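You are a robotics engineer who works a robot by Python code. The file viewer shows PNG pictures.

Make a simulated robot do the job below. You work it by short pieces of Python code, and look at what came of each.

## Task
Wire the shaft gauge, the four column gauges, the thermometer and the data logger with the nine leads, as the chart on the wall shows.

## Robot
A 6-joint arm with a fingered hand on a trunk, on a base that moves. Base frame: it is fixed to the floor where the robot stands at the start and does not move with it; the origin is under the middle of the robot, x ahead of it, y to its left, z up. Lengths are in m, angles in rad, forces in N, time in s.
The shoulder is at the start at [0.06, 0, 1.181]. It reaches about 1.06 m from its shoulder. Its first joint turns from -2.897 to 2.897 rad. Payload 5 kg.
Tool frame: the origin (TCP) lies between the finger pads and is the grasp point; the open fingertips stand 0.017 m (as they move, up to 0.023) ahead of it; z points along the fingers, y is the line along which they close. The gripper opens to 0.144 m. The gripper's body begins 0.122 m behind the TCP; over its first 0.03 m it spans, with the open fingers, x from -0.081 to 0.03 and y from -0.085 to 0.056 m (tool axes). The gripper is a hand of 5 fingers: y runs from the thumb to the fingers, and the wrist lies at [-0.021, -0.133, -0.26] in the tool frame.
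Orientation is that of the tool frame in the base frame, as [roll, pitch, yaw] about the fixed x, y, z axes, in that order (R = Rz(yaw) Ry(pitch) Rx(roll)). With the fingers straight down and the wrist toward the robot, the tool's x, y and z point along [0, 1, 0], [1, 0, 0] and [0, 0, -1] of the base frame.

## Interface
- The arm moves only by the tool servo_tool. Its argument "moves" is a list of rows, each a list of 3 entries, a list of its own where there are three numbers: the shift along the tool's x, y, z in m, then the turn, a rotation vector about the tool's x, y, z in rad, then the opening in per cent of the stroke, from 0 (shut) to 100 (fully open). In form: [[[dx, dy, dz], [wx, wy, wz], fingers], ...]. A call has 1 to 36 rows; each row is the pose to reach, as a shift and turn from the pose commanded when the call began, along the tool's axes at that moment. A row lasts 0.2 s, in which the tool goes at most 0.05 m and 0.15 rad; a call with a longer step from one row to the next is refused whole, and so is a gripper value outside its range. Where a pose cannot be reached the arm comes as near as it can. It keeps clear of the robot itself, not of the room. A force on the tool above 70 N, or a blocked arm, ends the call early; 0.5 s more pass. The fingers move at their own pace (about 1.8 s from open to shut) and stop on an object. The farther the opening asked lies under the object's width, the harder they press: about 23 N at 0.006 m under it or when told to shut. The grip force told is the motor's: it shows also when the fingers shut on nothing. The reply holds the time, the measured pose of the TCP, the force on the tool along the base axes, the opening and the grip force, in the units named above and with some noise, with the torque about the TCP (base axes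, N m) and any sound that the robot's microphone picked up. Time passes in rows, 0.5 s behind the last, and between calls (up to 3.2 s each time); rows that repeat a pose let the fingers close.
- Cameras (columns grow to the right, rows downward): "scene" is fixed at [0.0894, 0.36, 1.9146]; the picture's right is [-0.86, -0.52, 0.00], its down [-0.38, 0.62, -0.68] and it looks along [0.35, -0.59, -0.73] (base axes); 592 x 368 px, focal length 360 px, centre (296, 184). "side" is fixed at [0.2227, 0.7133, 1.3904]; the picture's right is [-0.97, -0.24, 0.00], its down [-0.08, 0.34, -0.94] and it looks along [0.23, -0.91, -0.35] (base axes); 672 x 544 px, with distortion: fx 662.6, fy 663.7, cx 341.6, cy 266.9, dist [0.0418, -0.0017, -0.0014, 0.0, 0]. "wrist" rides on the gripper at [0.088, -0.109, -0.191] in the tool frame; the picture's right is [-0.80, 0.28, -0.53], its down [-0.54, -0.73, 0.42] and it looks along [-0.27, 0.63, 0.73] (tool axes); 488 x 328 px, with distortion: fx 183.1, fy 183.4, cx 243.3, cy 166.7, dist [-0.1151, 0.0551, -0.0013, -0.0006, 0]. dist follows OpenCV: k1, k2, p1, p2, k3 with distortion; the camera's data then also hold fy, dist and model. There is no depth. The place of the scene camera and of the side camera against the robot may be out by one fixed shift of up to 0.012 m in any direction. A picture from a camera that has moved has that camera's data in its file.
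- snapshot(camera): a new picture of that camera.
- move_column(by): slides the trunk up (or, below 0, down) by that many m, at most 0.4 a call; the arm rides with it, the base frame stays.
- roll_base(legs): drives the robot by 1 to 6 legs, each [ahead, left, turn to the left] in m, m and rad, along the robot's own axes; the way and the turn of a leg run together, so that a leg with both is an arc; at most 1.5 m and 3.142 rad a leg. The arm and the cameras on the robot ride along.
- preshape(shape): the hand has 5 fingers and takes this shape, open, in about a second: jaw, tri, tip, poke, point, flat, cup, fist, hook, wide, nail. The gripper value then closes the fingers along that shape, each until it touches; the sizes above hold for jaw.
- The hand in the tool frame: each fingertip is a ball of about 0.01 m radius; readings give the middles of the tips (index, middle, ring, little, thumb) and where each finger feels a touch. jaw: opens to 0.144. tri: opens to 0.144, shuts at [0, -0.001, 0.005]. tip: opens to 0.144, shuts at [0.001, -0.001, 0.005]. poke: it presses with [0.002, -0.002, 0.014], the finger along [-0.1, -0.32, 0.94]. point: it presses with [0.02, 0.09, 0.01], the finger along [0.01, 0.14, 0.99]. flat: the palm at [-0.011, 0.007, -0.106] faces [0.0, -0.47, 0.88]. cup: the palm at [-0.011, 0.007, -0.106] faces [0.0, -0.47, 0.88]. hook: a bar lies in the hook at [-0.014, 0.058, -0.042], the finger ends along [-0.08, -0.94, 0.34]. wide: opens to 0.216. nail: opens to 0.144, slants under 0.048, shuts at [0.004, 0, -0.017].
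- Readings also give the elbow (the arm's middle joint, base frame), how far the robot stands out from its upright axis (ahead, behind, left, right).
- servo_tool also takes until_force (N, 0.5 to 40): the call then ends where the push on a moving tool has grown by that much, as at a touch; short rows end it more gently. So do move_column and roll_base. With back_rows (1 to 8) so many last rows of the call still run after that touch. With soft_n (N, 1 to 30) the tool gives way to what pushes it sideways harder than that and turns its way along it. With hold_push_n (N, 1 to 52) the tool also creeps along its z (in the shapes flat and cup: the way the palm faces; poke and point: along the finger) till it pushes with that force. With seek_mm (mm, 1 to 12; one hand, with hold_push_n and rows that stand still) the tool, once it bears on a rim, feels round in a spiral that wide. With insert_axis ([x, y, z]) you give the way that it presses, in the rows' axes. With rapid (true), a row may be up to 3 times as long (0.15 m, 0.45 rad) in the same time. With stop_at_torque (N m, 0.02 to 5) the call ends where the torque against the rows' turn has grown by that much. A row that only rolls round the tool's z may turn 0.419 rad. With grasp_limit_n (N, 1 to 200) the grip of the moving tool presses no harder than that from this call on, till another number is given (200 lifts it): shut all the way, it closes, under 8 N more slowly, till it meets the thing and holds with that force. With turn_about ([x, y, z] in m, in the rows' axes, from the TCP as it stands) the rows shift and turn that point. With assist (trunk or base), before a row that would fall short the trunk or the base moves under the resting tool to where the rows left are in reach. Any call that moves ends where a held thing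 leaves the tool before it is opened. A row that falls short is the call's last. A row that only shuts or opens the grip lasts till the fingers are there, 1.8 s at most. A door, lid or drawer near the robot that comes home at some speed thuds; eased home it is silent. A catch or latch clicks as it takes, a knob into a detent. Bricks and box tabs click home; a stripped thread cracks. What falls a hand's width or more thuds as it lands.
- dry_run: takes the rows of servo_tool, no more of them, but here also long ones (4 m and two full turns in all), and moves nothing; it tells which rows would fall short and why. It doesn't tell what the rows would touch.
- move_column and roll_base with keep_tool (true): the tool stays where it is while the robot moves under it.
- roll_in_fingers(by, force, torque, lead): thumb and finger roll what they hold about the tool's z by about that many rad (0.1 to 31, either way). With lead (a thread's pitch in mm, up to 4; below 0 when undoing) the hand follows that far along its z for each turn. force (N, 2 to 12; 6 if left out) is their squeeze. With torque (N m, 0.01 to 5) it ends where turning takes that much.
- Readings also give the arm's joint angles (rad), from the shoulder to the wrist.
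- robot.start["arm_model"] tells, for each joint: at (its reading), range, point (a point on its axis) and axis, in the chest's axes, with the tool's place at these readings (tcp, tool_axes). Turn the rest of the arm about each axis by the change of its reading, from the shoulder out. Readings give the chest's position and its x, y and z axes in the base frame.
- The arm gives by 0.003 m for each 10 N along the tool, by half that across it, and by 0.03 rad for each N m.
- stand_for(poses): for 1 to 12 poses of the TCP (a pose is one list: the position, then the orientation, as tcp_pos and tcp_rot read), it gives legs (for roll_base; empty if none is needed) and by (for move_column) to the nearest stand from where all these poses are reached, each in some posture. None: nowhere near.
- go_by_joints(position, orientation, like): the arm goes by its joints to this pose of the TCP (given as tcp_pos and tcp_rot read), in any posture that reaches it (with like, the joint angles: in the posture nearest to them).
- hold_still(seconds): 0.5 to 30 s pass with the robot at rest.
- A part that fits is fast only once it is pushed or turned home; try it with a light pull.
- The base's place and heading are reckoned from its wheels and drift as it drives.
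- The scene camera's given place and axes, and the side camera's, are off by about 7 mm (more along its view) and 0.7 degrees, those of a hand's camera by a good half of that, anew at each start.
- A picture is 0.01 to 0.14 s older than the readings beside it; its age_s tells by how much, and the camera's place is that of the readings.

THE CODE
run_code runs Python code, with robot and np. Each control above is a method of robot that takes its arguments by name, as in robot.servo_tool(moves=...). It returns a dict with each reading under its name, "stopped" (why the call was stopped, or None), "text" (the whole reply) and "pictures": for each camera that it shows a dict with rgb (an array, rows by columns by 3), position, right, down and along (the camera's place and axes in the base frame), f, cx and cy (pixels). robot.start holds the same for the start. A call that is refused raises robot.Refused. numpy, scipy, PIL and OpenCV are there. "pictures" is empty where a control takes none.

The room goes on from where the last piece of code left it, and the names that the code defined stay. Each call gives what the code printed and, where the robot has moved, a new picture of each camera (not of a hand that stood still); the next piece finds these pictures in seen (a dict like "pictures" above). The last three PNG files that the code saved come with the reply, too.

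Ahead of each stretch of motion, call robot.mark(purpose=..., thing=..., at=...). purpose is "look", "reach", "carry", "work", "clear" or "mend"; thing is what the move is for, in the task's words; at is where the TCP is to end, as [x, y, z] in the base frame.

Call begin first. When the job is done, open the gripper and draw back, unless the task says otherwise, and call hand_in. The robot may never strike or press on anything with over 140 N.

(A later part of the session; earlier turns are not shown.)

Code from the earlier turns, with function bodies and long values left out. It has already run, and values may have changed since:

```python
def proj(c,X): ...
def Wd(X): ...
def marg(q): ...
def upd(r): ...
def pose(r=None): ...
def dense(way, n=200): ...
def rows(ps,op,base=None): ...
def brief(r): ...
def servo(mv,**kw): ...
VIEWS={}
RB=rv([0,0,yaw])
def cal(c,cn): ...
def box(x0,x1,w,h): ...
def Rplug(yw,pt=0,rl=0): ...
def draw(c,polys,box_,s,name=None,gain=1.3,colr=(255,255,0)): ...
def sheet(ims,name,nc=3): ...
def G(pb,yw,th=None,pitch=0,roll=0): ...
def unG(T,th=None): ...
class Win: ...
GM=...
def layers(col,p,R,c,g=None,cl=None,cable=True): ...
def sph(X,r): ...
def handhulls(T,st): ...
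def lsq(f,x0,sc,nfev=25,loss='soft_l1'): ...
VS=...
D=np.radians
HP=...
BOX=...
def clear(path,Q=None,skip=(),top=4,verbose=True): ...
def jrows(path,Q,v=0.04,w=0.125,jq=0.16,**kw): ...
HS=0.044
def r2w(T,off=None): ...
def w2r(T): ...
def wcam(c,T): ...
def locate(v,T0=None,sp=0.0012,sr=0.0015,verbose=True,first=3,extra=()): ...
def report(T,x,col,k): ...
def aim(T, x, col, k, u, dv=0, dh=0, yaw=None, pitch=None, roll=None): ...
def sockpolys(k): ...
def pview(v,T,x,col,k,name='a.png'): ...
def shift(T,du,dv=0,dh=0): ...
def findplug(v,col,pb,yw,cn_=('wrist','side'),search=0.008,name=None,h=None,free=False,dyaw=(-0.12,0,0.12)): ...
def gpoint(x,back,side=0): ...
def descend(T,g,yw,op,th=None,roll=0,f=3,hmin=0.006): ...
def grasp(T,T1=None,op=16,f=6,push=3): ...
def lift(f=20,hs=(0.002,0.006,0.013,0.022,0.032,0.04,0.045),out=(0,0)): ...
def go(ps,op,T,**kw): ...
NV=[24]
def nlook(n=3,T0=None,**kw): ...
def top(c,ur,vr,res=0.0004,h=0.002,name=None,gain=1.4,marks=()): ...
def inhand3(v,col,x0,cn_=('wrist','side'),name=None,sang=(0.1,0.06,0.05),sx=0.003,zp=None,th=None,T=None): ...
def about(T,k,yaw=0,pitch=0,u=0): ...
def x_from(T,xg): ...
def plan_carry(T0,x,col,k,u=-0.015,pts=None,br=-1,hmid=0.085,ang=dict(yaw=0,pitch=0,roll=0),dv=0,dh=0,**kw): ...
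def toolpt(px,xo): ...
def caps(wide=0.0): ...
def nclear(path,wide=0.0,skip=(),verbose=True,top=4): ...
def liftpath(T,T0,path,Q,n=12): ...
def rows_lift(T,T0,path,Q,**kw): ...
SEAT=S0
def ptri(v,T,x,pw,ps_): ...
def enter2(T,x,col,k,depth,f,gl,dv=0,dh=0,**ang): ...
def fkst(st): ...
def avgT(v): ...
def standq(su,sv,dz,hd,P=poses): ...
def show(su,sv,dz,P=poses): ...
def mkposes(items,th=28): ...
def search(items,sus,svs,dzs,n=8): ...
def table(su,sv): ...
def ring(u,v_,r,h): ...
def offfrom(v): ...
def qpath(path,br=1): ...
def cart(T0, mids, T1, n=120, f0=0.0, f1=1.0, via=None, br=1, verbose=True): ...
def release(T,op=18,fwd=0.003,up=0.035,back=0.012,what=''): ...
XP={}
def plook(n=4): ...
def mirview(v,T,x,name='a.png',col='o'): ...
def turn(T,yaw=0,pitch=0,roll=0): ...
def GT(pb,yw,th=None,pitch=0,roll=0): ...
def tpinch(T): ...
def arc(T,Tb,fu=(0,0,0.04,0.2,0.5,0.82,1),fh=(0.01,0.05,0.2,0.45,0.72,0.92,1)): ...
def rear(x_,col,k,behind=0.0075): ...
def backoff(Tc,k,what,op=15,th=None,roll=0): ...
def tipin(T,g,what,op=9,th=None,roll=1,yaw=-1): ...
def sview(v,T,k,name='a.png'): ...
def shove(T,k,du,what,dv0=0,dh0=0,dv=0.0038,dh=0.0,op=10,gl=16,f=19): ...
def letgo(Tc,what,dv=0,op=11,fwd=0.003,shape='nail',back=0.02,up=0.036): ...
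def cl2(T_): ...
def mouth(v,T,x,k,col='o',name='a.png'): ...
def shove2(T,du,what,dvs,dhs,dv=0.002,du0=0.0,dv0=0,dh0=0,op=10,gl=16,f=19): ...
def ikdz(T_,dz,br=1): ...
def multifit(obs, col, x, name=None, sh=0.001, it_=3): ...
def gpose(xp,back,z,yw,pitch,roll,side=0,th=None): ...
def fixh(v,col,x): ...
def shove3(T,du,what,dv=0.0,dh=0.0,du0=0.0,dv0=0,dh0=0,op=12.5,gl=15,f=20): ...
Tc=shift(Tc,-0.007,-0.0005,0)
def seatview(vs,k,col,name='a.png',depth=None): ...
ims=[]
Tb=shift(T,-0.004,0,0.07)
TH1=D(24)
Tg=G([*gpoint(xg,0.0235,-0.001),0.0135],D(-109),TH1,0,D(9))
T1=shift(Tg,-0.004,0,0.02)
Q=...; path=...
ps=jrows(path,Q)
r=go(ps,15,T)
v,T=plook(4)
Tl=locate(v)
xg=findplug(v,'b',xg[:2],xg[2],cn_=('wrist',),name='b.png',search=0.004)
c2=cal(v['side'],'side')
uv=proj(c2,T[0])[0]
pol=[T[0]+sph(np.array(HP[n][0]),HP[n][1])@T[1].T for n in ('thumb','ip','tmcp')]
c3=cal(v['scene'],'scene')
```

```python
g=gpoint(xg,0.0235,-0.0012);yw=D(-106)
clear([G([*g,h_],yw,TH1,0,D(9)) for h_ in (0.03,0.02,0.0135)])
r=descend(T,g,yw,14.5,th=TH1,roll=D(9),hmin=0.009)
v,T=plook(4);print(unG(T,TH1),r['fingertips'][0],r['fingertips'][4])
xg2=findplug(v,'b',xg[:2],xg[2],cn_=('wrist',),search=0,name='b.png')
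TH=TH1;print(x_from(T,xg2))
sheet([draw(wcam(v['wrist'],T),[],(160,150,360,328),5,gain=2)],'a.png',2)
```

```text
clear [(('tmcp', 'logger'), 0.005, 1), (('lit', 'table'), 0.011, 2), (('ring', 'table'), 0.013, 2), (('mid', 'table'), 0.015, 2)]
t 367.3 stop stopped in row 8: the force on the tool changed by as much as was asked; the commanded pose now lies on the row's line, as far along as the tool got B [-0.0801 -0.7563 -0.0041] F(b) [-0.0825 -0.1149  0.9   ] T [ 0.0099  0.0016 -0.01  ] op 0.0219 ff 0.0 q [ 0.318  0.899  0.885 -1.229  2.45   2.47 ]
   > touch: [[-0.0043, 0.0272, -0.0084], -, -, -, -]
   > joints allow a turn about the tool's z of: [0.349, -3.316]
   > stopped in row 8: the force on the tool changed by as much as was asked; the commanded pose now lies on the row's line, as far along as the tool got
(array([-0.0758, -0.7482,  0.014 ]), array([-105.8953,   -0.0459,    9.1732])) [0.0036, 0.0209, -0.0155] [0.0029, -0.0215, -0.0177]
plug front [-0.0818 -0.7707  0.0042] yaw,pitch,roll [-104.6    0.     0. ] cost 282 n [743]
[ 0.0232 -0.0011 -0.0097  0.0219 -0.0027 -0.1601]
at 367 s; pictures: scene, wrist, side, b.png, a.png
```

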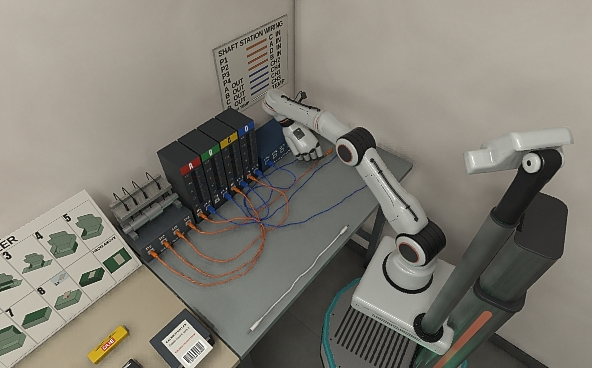

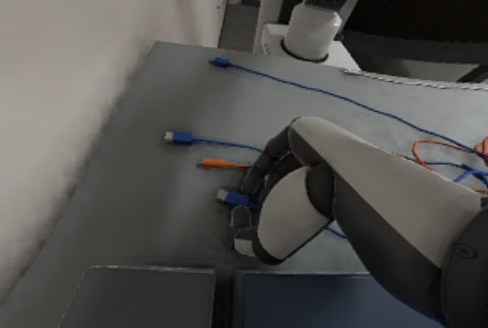

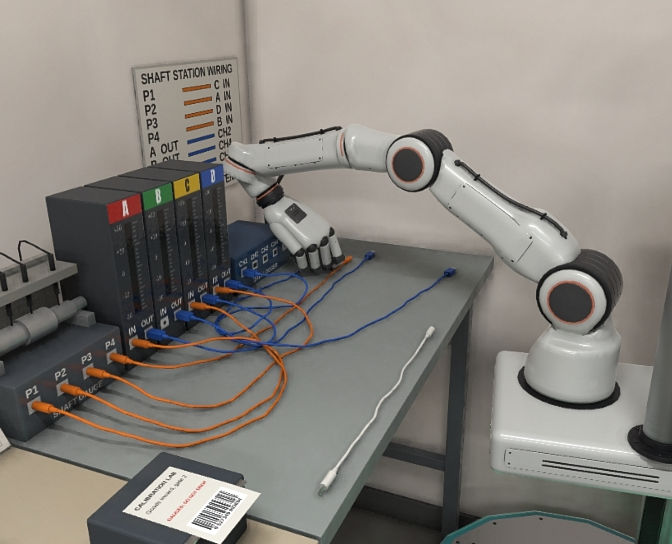

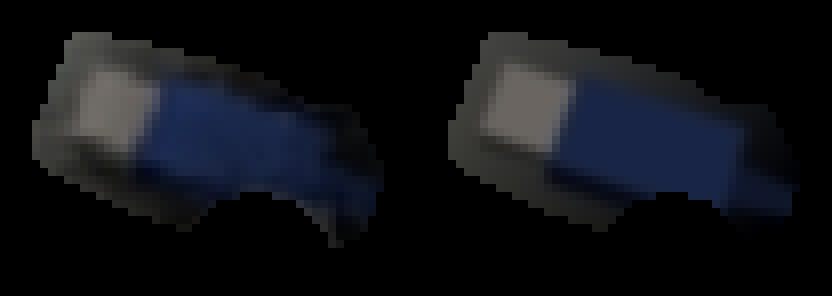

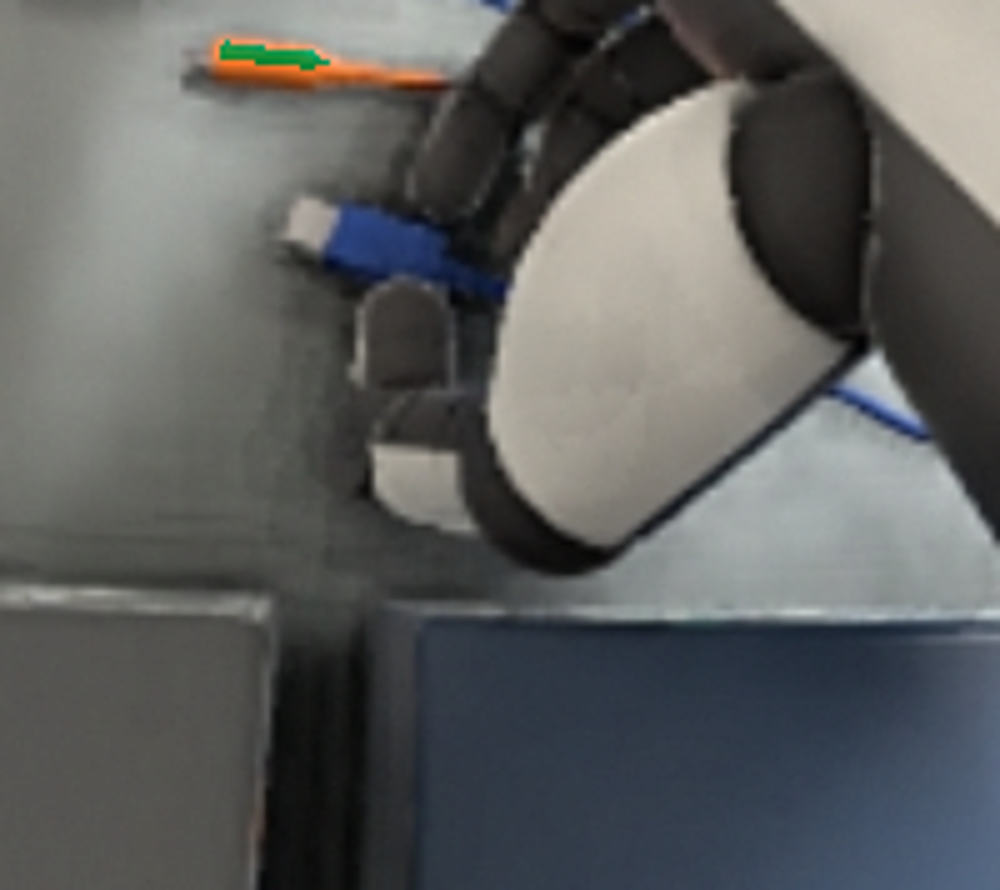

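```python
T1=turn(T,0,0,0);ub,e=unG(T);g=gpoint(xg2,0.0238,-0.0012)
T1=G([*g,ub[2]-0.0006],D(e[0]),None,D(e[1]),D(7.5))
r=grasp(T,T1,op=14.5,f=6)
v,T=plook(3);print(unG(T));xg3=findplug(v,'b',xg2[:2],xg2[2],cn_=('wrist',),search=0);x0=x_from(T,xg3);print(x0)
robot.mark(purpose='carry',thing='blue plug of the D OUT lead to CH3',at=[float(x_) for x_ in w2r(G([-0.028,VS['CH3'],0.052],0.))[0]])
r=lift(10,hs=(0.002,0.005,0.009,0.013,0.016),out=(-0.004,0))
v,T=plook(4);print(unG(T))
x1=inhand3(v,'b',x0,cn_=('wrist',),name='a.png',sang=(0.1,0.1,0.15),zp=(-0.008,0.002))
sheet([draw(wcam(v['wrist'],T),[],(180,160,300,260),8,gain=2.0)],'b.png',2)
```

```text
t 369.6 stop None B [-0.0798 -0.7565 -0.0062] F(b) [0.5936 0.7054 2.2   ] T [ 0.005   0.0312 -0.04  ] op 0.012 ff 6.0 q [ 0.316  0.939  0.827 -1.304  2.543  2.386]
   > mean force: [-0.56, 0.34, 2.94]
   > touch: [[0.0004, 0.0107, -0.0105], -, -, -, [0.0028, -0.0084, -0.0143]]
   > joints allow a turn about the tool's z of: [0.524, -3.316]
[0.0052, 0.0147, -0.0157] [0.0037, -0.0178, -0.0182]
(array([-0.0745, -0.7475,  0.0117]), array([-105.9102,    0.0619,    7.567 ]))
plug front [-0.0801 -0.7716  0.0042] yaw,pitch,roll [-103.7    0.     0. ] cost 276 n [658]
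[ 0.0247  0.0002 -0.0077  0.0387 -0.0062 -0.1319]
t 370.9 stop None B [-0.0822 -0.7555  0.0104] F(b) [-0.542   0.2151  0.4   ] T [ 0.    0.   -0.01] op 0.0105 ff 4.8 q [ 0.318  0.916  0.831 -1.337  2.581  2.347]
   > touch: [[0.0025, 0.0074, -0.0132], -, -, -, [0.0017, -0.0096, -0.0135]]
   > joints allow a turn about the tool's z of: [0.524, -3.316]
[0.0043, 0.015, -0.0153] [0.0032, -0.0185, -0.018]
(array([-0.0769, -0.7471,  0.0271]), array([-105.9196,   -0.0375,    7.6046]))
in hand mm [24.3  1.7 -6.2] [ 4.3  1.8 -5.2] at pinch y,z [-0.1 -7. ] prior [-0.1 -8. ] shift [0. 0. 0.] cost 412
at 371 s; pictures: scene, wrist, side, a.png, b.png
```

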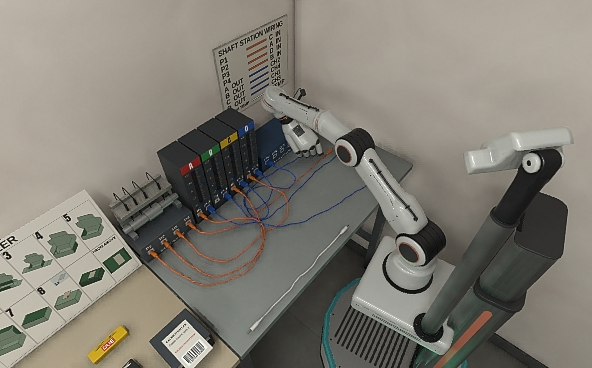

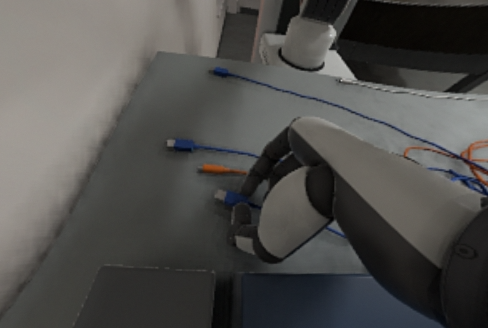

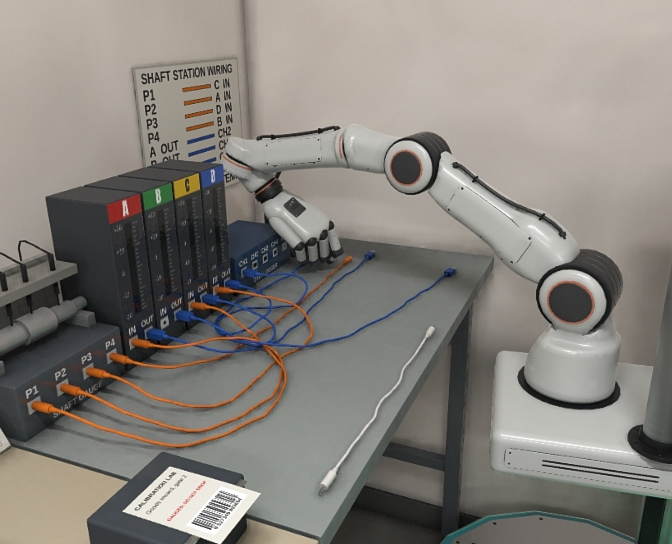

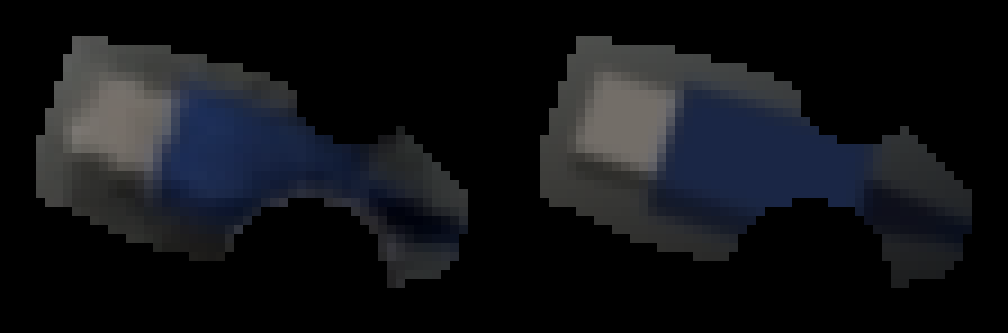

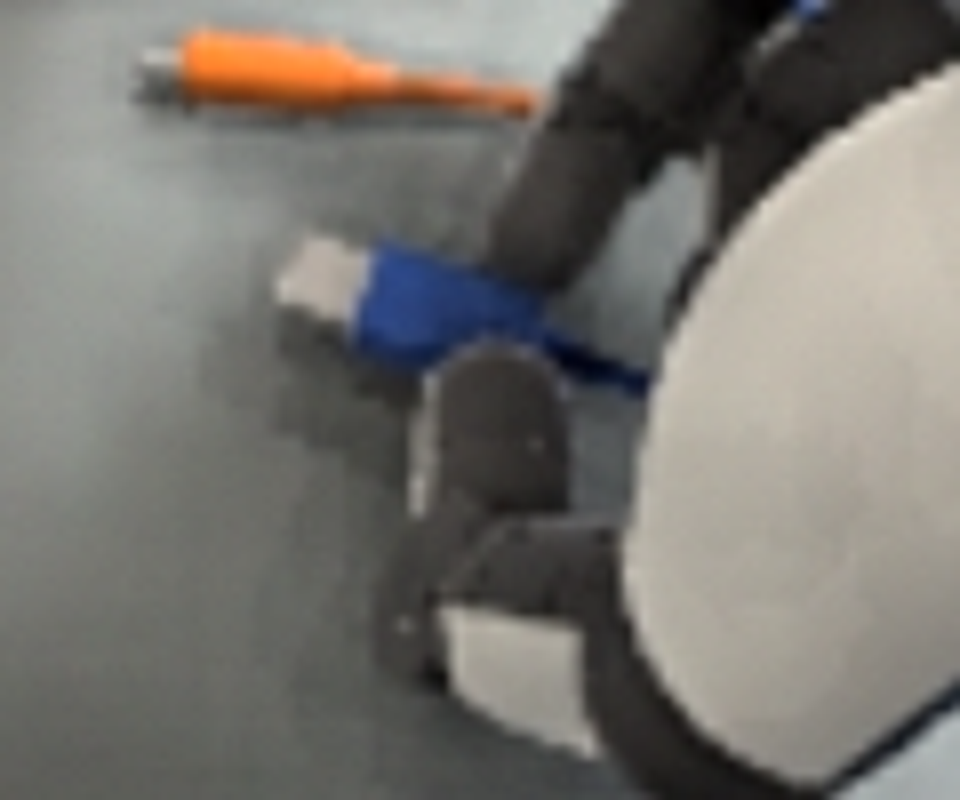

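```python
x0=x1.copy()
T1=aim(T,x0,'b','CH3',-0.014,dh=0.001,yaw=0,pitch=0,roll=0);print(unG(T1))
path,Q=cart(T,[(-0.118,-0.738,0.048),(-0.135,-0.69,0.062),(-0.1,-0.642,0.058)],T1,f0=0.05,f1=0.84)
o=clear(path[8:],Q[8:],verbose=False,top=8);o=[a for a in o if a[0][1]!='table'];print(o[:3],min(marg(q) for q in Q))
Te=aim(T,x0,'b','CH3',0.0118,yaw=0,pitch=0,roll=0);clear([Te]);clear([shift(Te,0.005)]);nclear([Te])
```

```text
(array([-0.05  , -0.6361,  0.052 ]), array([-4.0737, -2.2184,  5.0287]))
clear [(('tmcp', 'logger'), 0.005, 0), (('ip', 'logger'), 0.016, 0), (('ip', 'thermo'), 0.023, 0), (('lit', 'table'), 0.026, 0), (('ring', 'table'), 0.028, 0)]
plug clear mm [(('thumb', 'CH1'), 33.0, 119), (('idx', 'CH1'), 88.4, 119), (('lit', 'CH1'), 107.6, 119), (('ring', 'CH1'), 130.1, 88)]
qmin [ 0.08  0.13  0.82 -1.34  1.11  1.96] qmax [ 0.32  0.92  1.95 -1.07  2.58  2.44]
[(('tmcp', 'logger'), (0.020773888173139417, 0)), (('ip', 'logger'), (0.030583413584588243, 0)), (('cam', 'cols'), (0.031217766931108015, 111))] 0.27858935081928005
clear [(('ip', 'logger'), 0.01, 0), (('thumb', 'logger'), 0.012, 0), (('idx', 'logger'), 0.015, 0), (('dip', 'logger'), 0.017, 0)]
clear [(('ip', 'logger'), 0.005, 0), (('thumb', 'logger'), 0.007, 0), (('idx', 'logger'), 0.01, 0), (('dip', 'logger'), 0.012, 0)]
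plug clear mm [(('thumb', 'CH1'), 26.7, 0), (('idx', 'CH1'), 86.0, 0), (('lit', 'CH1'), 92.8, 0)]
at 371 s; pictures: none, as the robot has not moved
```

```python
ps=jrows(path,Q,v=0.035,r0=2);print(len(ps))
mv=rows(ps,0,T);tx=robot.dry_run(moves=mv)['text'];assert tx.startswith('every'),tx
r=servo(mv,grasp_limit_n=10);print(r['fingertips'][0],r['fingertips'][4])
v,T=nlook(6);print(unG(T))
x=inhand3(v,'b',x0,name='b.png',sang=(0.1,0.08,0.1),zp=(-0.007,0.0012));report(T,x,'b','CH3');pview(v,T,x,'b','CH3')
```

```text
19
t 375.2 stop None B [-0.0514 -0.6404  0.0355] F(b) [-0.7894 -0.1295 -0.3   ] T [-0.0163  0.0379  0.01  ] op 0.0091 ff 4.6 q [ 0.096  0.232  1.829 -1.073  1.14   1.951]
   > touch: [[0.0018, 0.007, -0.0115], -, -, -, [0.0018, -0.0093, -0.0136]]
   > joints allow a turn about the tool's z of: [2.443, -1.047]
[0.0045, 0.0146, -0.0152] [0.0041, -0.0171, -0.0176]
locate n 3 shift(b) mm [-0.5 -0.6  0.6] rot mrad [-0.2 -0.1  0.4] sg [0.2 0.4 1.  1.5 1.5 1.3] cost 0.8
(array([-0.0509, -0.6349,  0.0536]), array([-4.1024, -2.5624,  4.9338]))
in hand mm [24.7  0.6 -8. ] [ 2.7  1.3 -7.8] at pinch y,z [-0.6 -8.5] prior [-0.5 -7. ] shift [-0.1  0.  -0.1] cost 553
tip-socket mm [-14.8  -0.2   0.4] yaw,pitch,roll [-1.5 -1.1 -2.7]
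at 375 s; pictures: scene, wrist, side, b.png, a.png
```

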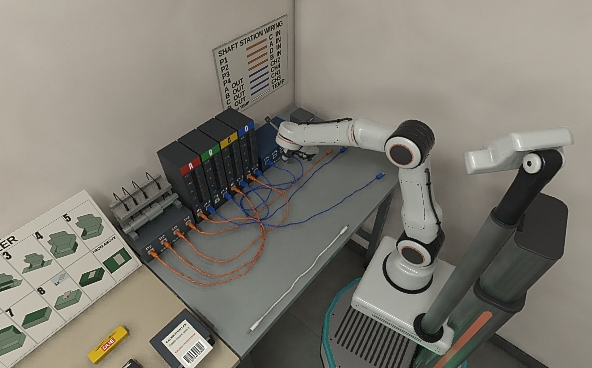

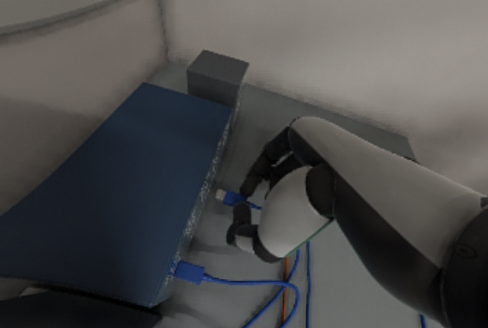

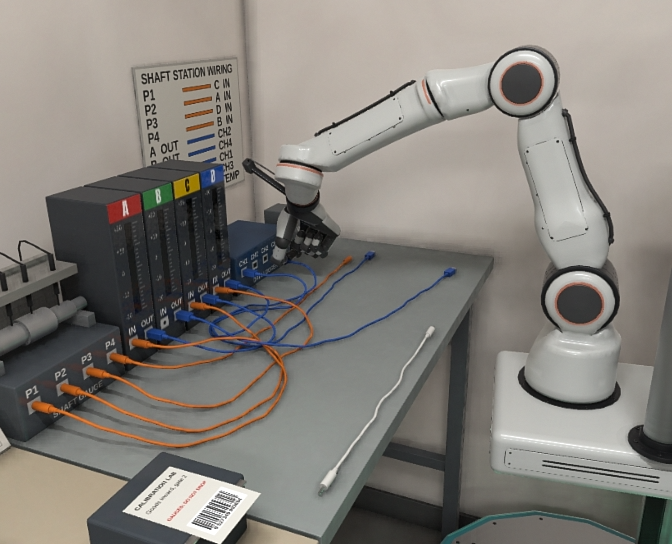

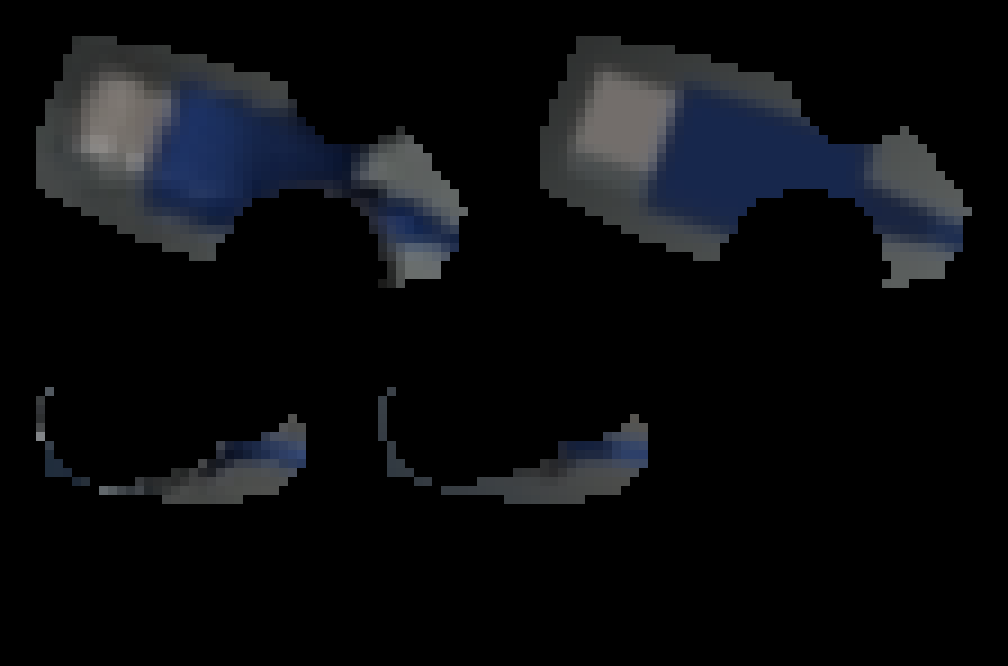

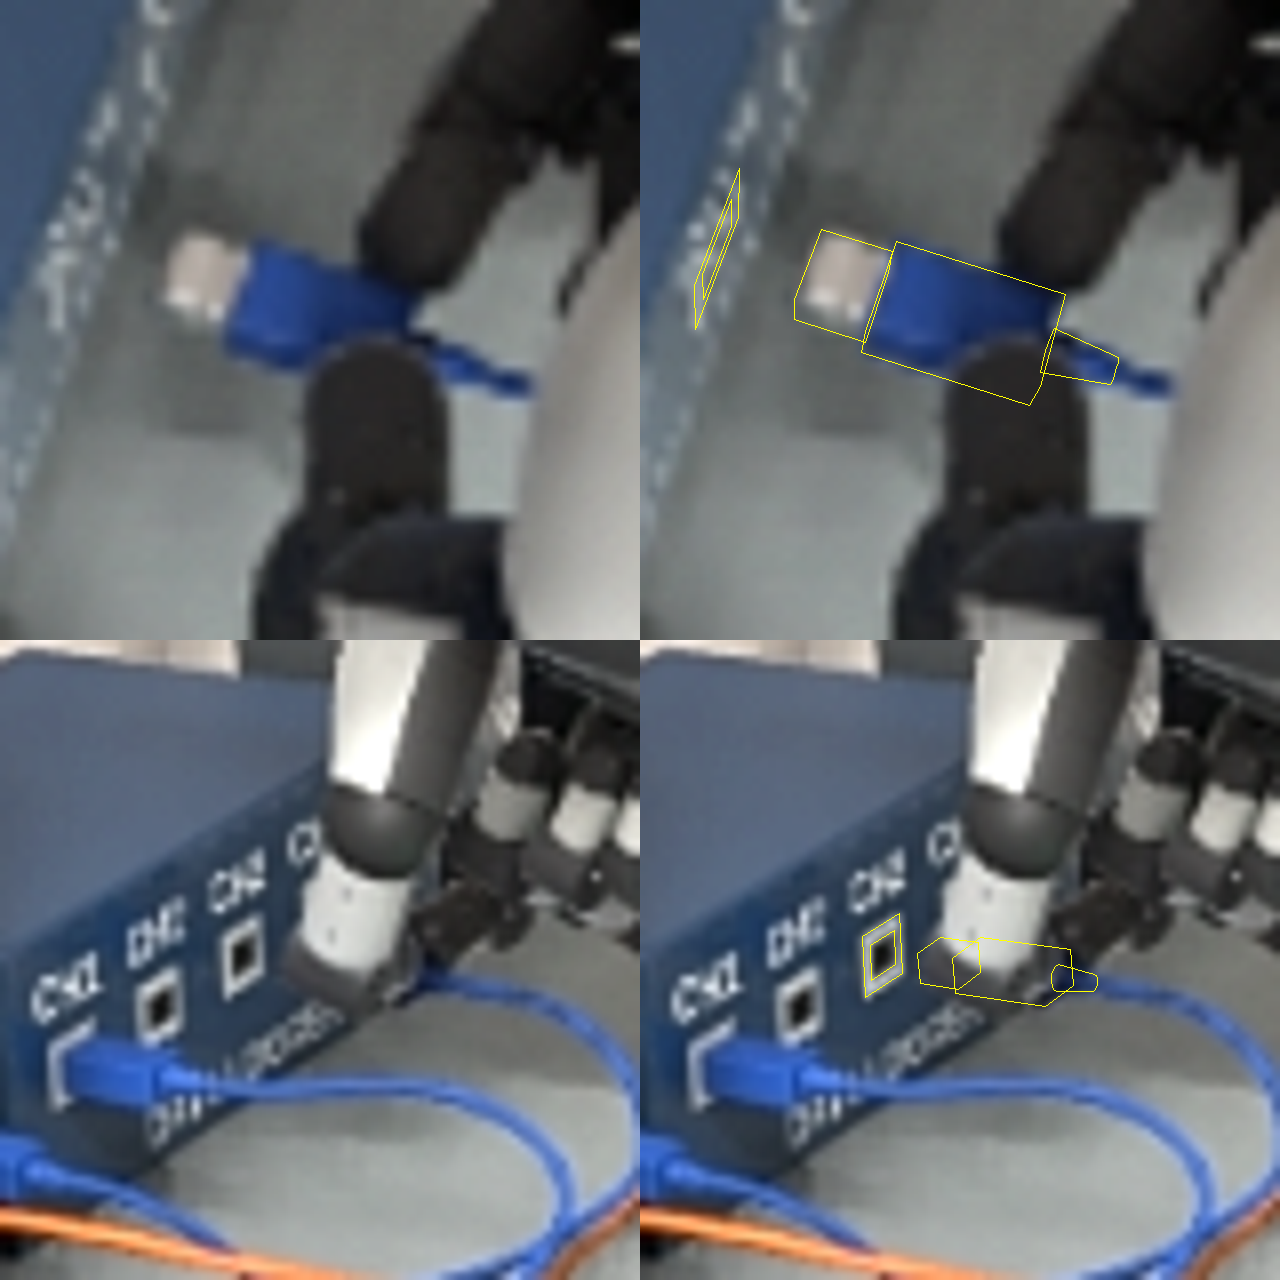

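```python
x[5]=D(-6.8);x[2]+=0.0003
r,Tc=enter2(T,x,'b','CH3',0.0095,8,16,yaw=0,pitch=0,roll=0)
v,T=nlook(6);print(unG(T),unG(Tc),r['fingertips'][0],r['fingertips'][4])
x1=inhand3(v,'b',x,name='b.png',sang=(0.1,0.08,0.1),zp=(-0.0085,0.001));report(T,x1,'b','CH3');pview(v,T,x1,'b','CH3')
```

```text
tip-socket mm [-14.7  -0.2   0.7] yaw,pitch,roll [-1.5 -1.1 -1.8]
t 377.6 stop stopped in row 8: the force on the tool changed by as much as was asked; the commanded pose now lies on the row's line, as far along as the tool got B [-0.0309 -0.6416  0.0332] F(b) [-0.8056 -0.0308  0.9   ] T [-0.0115  0.0082  0.01  ] op 0.0081 ff 16.6 q [ 0.12   0.264  1.789 -1.026  1.08   1.93 ]
   > touch: [[-0.0006, 0.0058, -0.0085], -, -, -, [-0.0006, -0.0099, -0.007]]
   > joints allow a turn about the tool's z of: [2.443, -1.047]
   > stopped in row 8: the force on the tool changed by as much as was asked; the commanded pose now lies on the row's line, as far along as the tool got
locate n 2 shift(b) mm [ 0.1 -0.1 -1.8] rot mrad [0.3 0.  0.8] sg [0.3 0.6 2.1 1.5 1.5 1.7] cost 2.4
(array([-0.0298, -0.6359,  0.0493]), array([-2.5478, -1.3442,  6.8577])) (array([-0.0268, -0.6359,  0.0522]), array([-2.515 , -1.5833,  6.7354])) [0.0042, 0.0142, -0.0156] [0.004, -0.0174, -0.0168]
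in hand mm [17.   0.2 -8.5] [-3.8  5.7 -7. ] at pinch y,z [  1.4 -10.2] prior [-0.2 -8.5] shift [-0.  -0.   0.1] cost 901
tip-socket mm [-1.3 -1.3 -2.7] yaw,pitch,roll [-7.   3.9 -0.2]
at 378 s; pictures: scene, wrist, side, b.png, a.png
```

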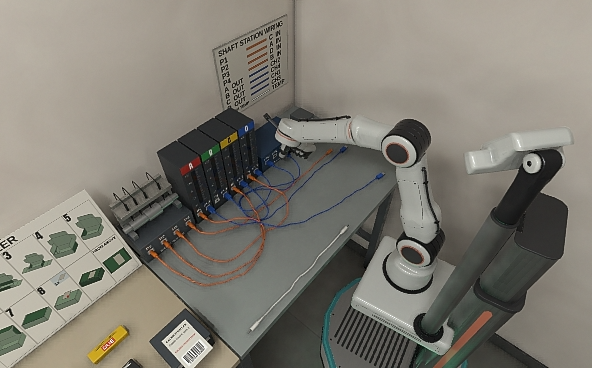

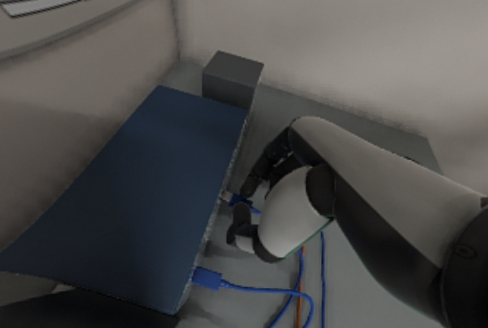

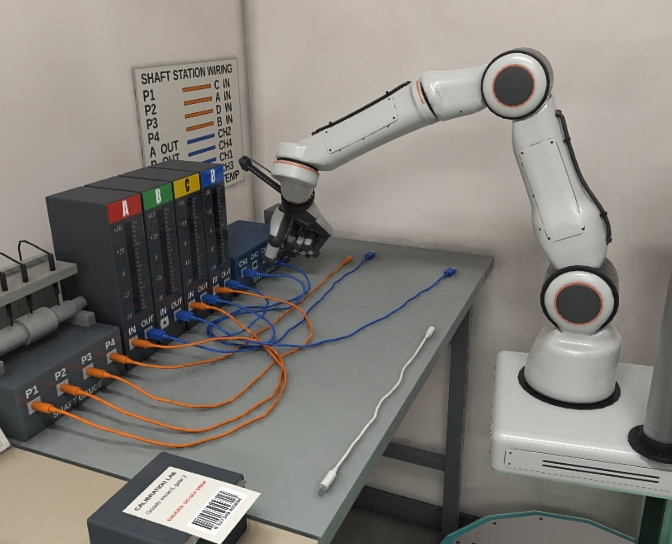

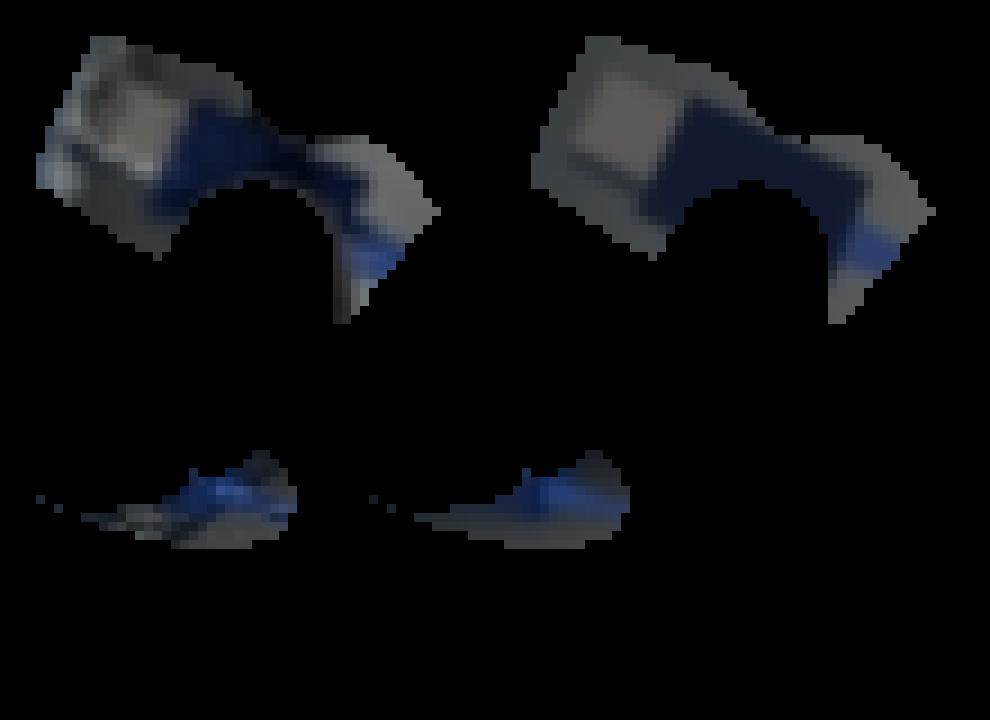

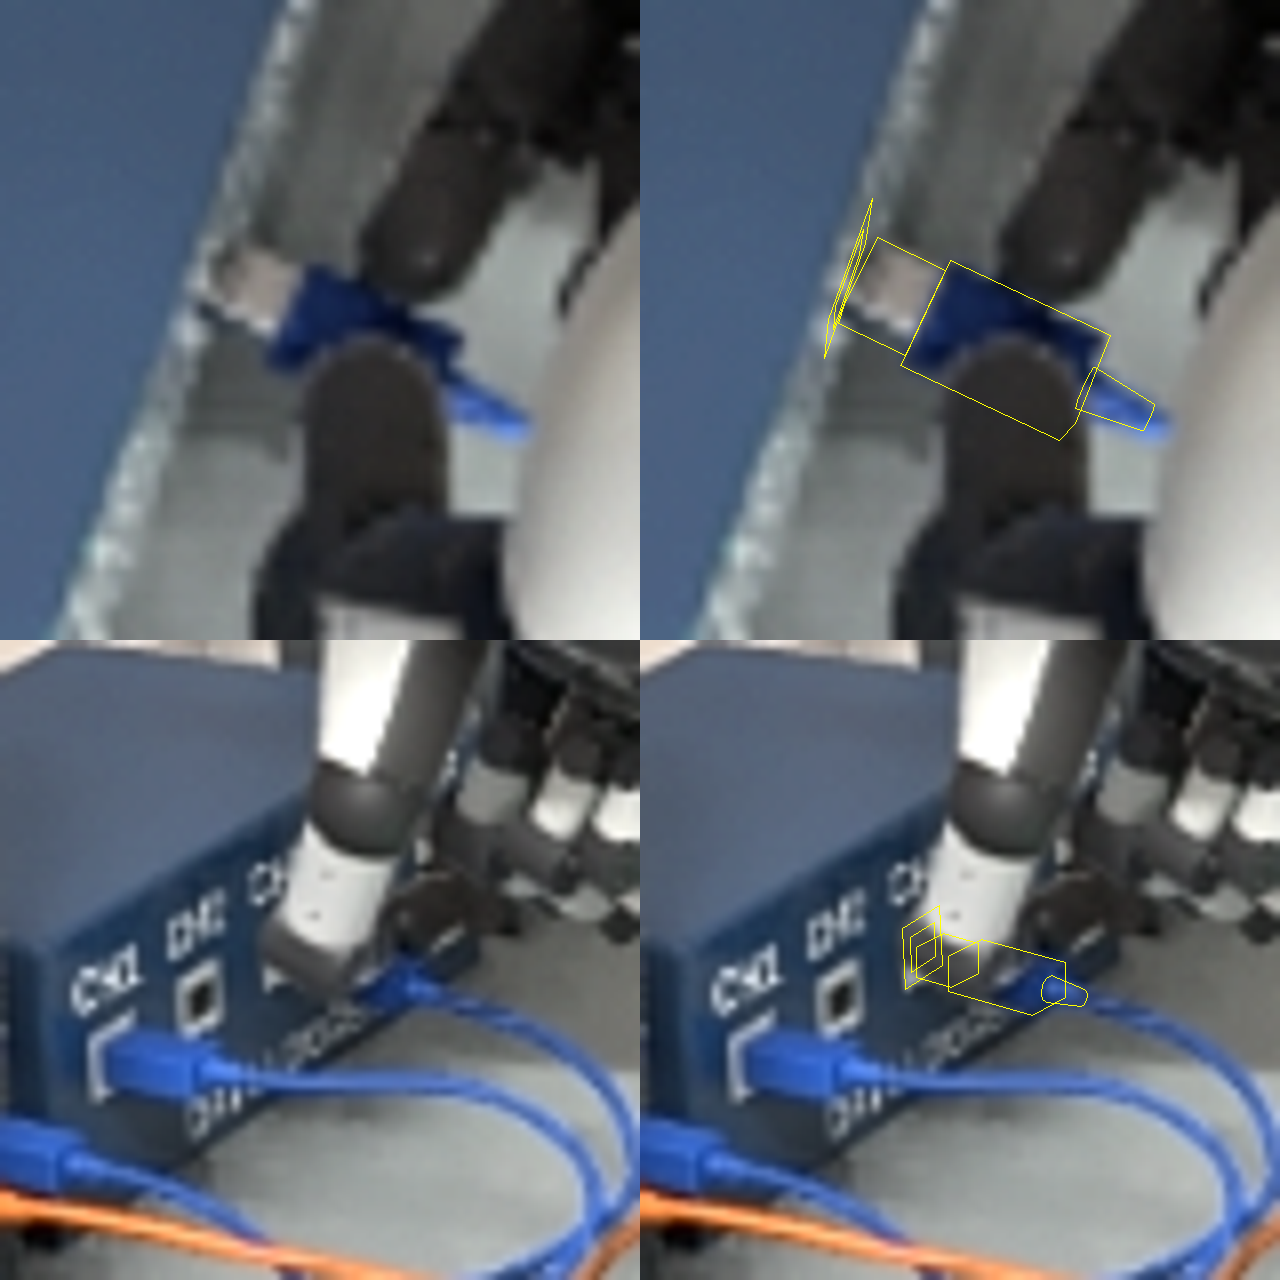

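```python
Tp=r2w(avgT(v));print(unG(Tp))
for dh_ in (0,0.0006):
    T_=shift(Tp,-0.0002,-0.0004+0.45*dh_,dh_)
    xx=inhand3(v,'b',x1,T=T_,sang=(0.2,0.2,0.1),zp=(-0.010,0.002));report(T_,xx,'b','CH3')
T=locate(v,sp=0.0006);print(unG(T))
xx=inhand3(v,'b',x1,sang=(0.2,0.2,0.1),zp=(-0.010,0.002),name='b.png');report(T,xx,'b','CH3')
c=wcam(v['wrist'],T);pol=[]
for k in ('CH1',): pol+=[X for X,_ in layers('b',Wd([0,VS[k],HS]),Rplug(0,0,0),c,cable=False) if len(X)>4][1:3]
for k in ('CH1','CH2','CH3','CH4','TEMP','RT'): pol+=sockpolys(k)
for b in ('logger','thermo'):
    lo,hi=BOX[b];pol.append(Wd(np.array([[a,b_,hi[2]] for a in (lo[0],hi[0]) for b_ in (lo[1],hi[1])])))
draw(c,pol,(140,40,300,328),5,name='a.png',gain=1.8)
```

```text
(array([-0.0299, -0.6358,  0.051 ]), array([-2.5955, -1.341 ,  6.8414]))
in hand mm [ 17.   -0.9 -10.6] [-3.9  5.7 -7.1] at pinch y,z [  0.3 -12.3] prior [ -0.2 -10. ] shift [ 0.  -0.   0.1] cost 814
tip-socket mm [-1.8 -2.6 -3.2] yaw,pitch,roll [-7.2  3.9 -0.3]
in hand mm [ 16.9  -0.9 -10.6] [-3.5  6.5 -7.3] at pinch y,z [  0.2 -12.5] prior [ -0.2 -10. ] shift [0. 0. 0.] cost 803
tip-socket mm [-1.9 -2.2 -2.4] yaw,pitch,roll [-6.9  4.7 -0.6]
locate n 2 shift(b) mm [ 0.   0.1 -0.4] rot mrad [0.3 0.1 0.9] sg [0.3 0.3 0.7 1.5 1.5 1.7] cost 2.9
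(array([-0.0299, -0.6357,  0.0507]), array([-2.5421, -1.345 ,  6.8594]))
in hand mm [ 16.9  -0.9 -10.6] [-4.2  5.2 -7.5] at pinch y,z [  0.3 -12.2] prior [ -0.2 -10. ] shift [ 0.  -0.   0.1] cost 818
tip-socket mm [-1.6 -2.1 -3.7] yaw,pitch,roll [-7.3  3.3 -0.8]
at 378 s; pictures: b.png, a.png
```

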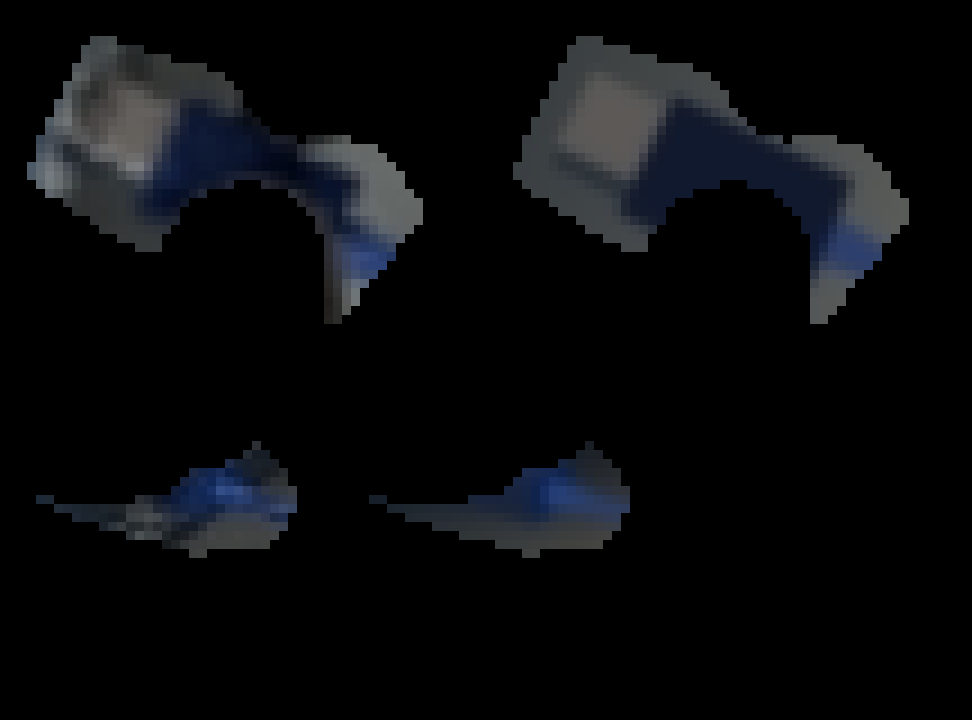

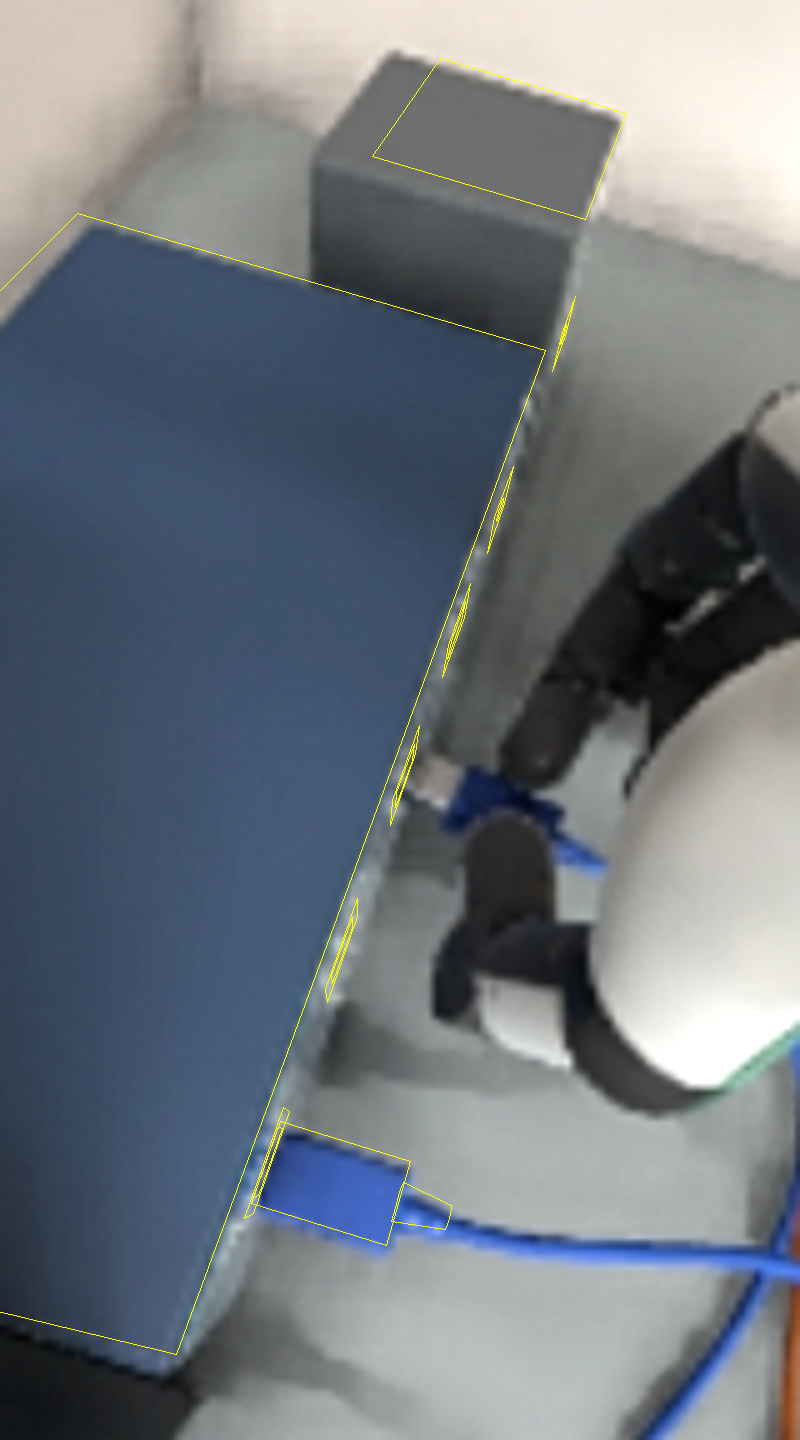

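```python
def plugshift(v_,k,T_=None):
    col=SEAT[k];T_=T_ or v_['T'];c=wcam(v_['wrist'],T_);hh=handhulls(T_,v_['st']);p0=Wd([0,VS[k],HS]);R_=Rplug(0,0,0);y=np.zeros(3)
    pl=lambda y:(p0+RB@[y[0],y[1],0],Rplug(y[2],0,0))
    for it in range(3):
        p,R=pl(y);w=Win(c,p+box(-GM[col][0]-0.008,-0.004,GM[col][1],GM[col][2])@R.T,3.0,hh,1.0);cl=(c['position']-p)@R
        if w.ok.sum()<60: return None
        y,sg,c_=lsq(lambda y:np.r_[w.res(layers(col,*pl(y),w.c,cl=cl)),np.repeat(y[2]/0.03,9)],y,[0.001,0.001,0.03])
    pm=pl(y)[0]-pl(y)[1][:,0]*0.014-(p0-R_[:,0]*0.014)
    return (pm@RB*1000).round(1)[:2],np.degrees(y[2]).round(1),proj(c,p0)[0].round(0),round(c_/w.ok.sum(),2)
for n_ in range(NV[0]-15,NV[0]+1):
    v_=VIEWS['v%d'%n_];u_,e_=unG(v_['T'])
    if abs(e_[0])>20: continue
    print(n_,v_['st']['time'],u_.round(3),len(v_.get('m',[])),[(k,plugshift(v_,k)) for k in ('DO','CH1') if k=='DO' and u_[1]>-0.6 or k=='CH1' and v_['st']['time']>356])
```

```text
98 347.1 [-0.048 -0.544  0.051] 12 [('DO', (array([-1.1,  0.6]), -0.5, array([186., 242.]), 0.55))]
99 348.9 [-0.03  -0.544  0.054] 8 [('DO', (array([-1.5,  0.2]), -0.5, array([202., 248.]), 0.63))]
100 350.9 [-0.021 -0.545  0.054] 6 [('DO', (array([-0.5,  0.4]), 0.3, array([210., 251.]), 0.6))]
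101 353.2 [-0.044 -0.546  0.051] 11 [('DO', (array([-0.1,  1.3]), -0.5, array([190., 247.]), 0.78))]
102 356.3 [-0.039 -0.545  0.051] 9 [('DO', (array([-1.6,  1.2]), -0.9, array([195., 247.]), 0.68)), ('CH1', (array([-0.3,  0.5]), 0.4, array([214., 194.]), 0.24))]
103 357.4 [-0.043 -0.545  0.05 ] 9 [('DO', (array([-1.5,  1.5]), -0.5, array([191., 246.]), 0.74)), ('CH1', (array([-2.1,  1.3]), -1.0, array([211., 193.]), 0.31))]
104 360.8 [-0.048 -0.545  0.119] 10 [('DO', (array([-0.7,  1. ]), -0.8, array([197., 256.]), 0.81)), ('CH1', (array([-1.3,  0.2]), -0.3, array([212., 213.]), 0.4))]
109 375.2 [-0.051 -0.635  0.054] 3 [('CH1', (array([-1.7,  0.9]), -0.7, array([175., 267.]), 0.47))]
110 377.6 [-0.03  -0.636  0.051] 2 [('CH1', (array([-1.1,  1.6]), -0.2, array([193., 272.]), 0.63))]
at 378 s; pictures: none, as the robot has not moved
```

```python
T=shift(T,0,-0.0004,0.0002);v['T']=T
x=inhand3(v,'b',xx,sang=(0.2,0.2,0.1),zp=(-0.011,0.002));report(T,x,'b','CH3')
T1=aim(T,x,'b','CH3',-0.0045,yaw=0,pitch=1,roll=0);print(unG(T1));clear([T1,shift(T1,0.012)])
robot.mark(purpose='mend',thing='blue plug that met the rim of CH3',at=[float(x_) for x_ in w2r(T1)[0]])
Tm=dense([T,T1],5)
ps=[shift(Tm[0],-0.0012),shift(Tm[1],-0.0012),shift(Tm[2],-0.0008),shift(Tm[3],-0.0003),T1]
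r=servo(rows(ps,0,T),grasp_limit_n=16);Tc=T1;print(r['fingertips'][0],r['fingertips'][4])
v,T=plook(6);print(unG(T));T=locate(v,sp=0.0008);print(unG(T),plugshift(v,'CH1'))
x1=inhand3(v,'b',x,name='b.png',sang=(0.1,0.1,0.1),zp=(-0.012,0.002));report(T,x1,'b','CH3');pview(v,T,x1,'b','CH3')
```

```text
in hand mm [ 17.   -1.  -10.7] [-4.   5.5 -7.2] at pinch y,z [  0.2 -12.4] prior [ -0.2 -11. ] shift [ 0.  -0.   0.1] cost 813
tip-socket mm [-1.6 -2.5 -3.6] yaw,pitch,roll [-7.2  3.7 -0.4]
(array([-0.0324, -0.6373,  0.0557]), array([ 4.6682, -3.9847,  7.5184]))
clear [(('dip', 'logger'), 0.006, 1), (('idx', 'logger'), 0.009, 1), (('pip', 'logger'), 0.01, 1), (('thumb', 'logger'), 0.011, 1)]
t 378.9 stop None B [-0.0345 -0.6428  0.0383] F(b) [-0.6568  0.2976  0.6   ] T [-0.023   0.0165 -0.04  ] op 0.0083 ff 7.2 q [ 0.154  0.239  1.792 -0.948  1.026  1.745]
   > touch: [[-0.0005, 0.0064, -0.0089], -, -, -, [-0.0007, -0.0094, -0.007]]
   > joints allow a turn about the tool's z of: [2.618, -0.873]
[0.0053, 0.0134, -0.016] [0.004, -0.0174, -0.0168]
(array([-0.0325, -0.6368,  0.056 ]), array([ 4.6659, -4.061 ,  7.55  ]))
locate n 2 shift(b) mm [-0.6 -0.2 -0.1] rot mrad [ 0.  -0.   0.2] sg [0.3 0.3 0.8 1.5 1.5 1.5] cost 0.9
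(array([-0.0331, -0.637 ,  0.0559]), array([ 4.6789, -4.0603,  7.5503])) (array([-1.6,  0.5]), -0.9, array([181., 264.]), 0.57)
in hand mm [ 17.6  -1.2 -10.6] [-4.3  5.7 -8.4] at pinch y,z [  0.1 -12.3] prior [  0.2 -12. ] shift [ 0.  0. -0.] cost 897
tip-socket mm [-4.7  0.   0.3] yaw,pitch,roll [-0.3  1.1 -1.2]
at 379 s; pictures: scene, wrist, side, b.png, a.png
```

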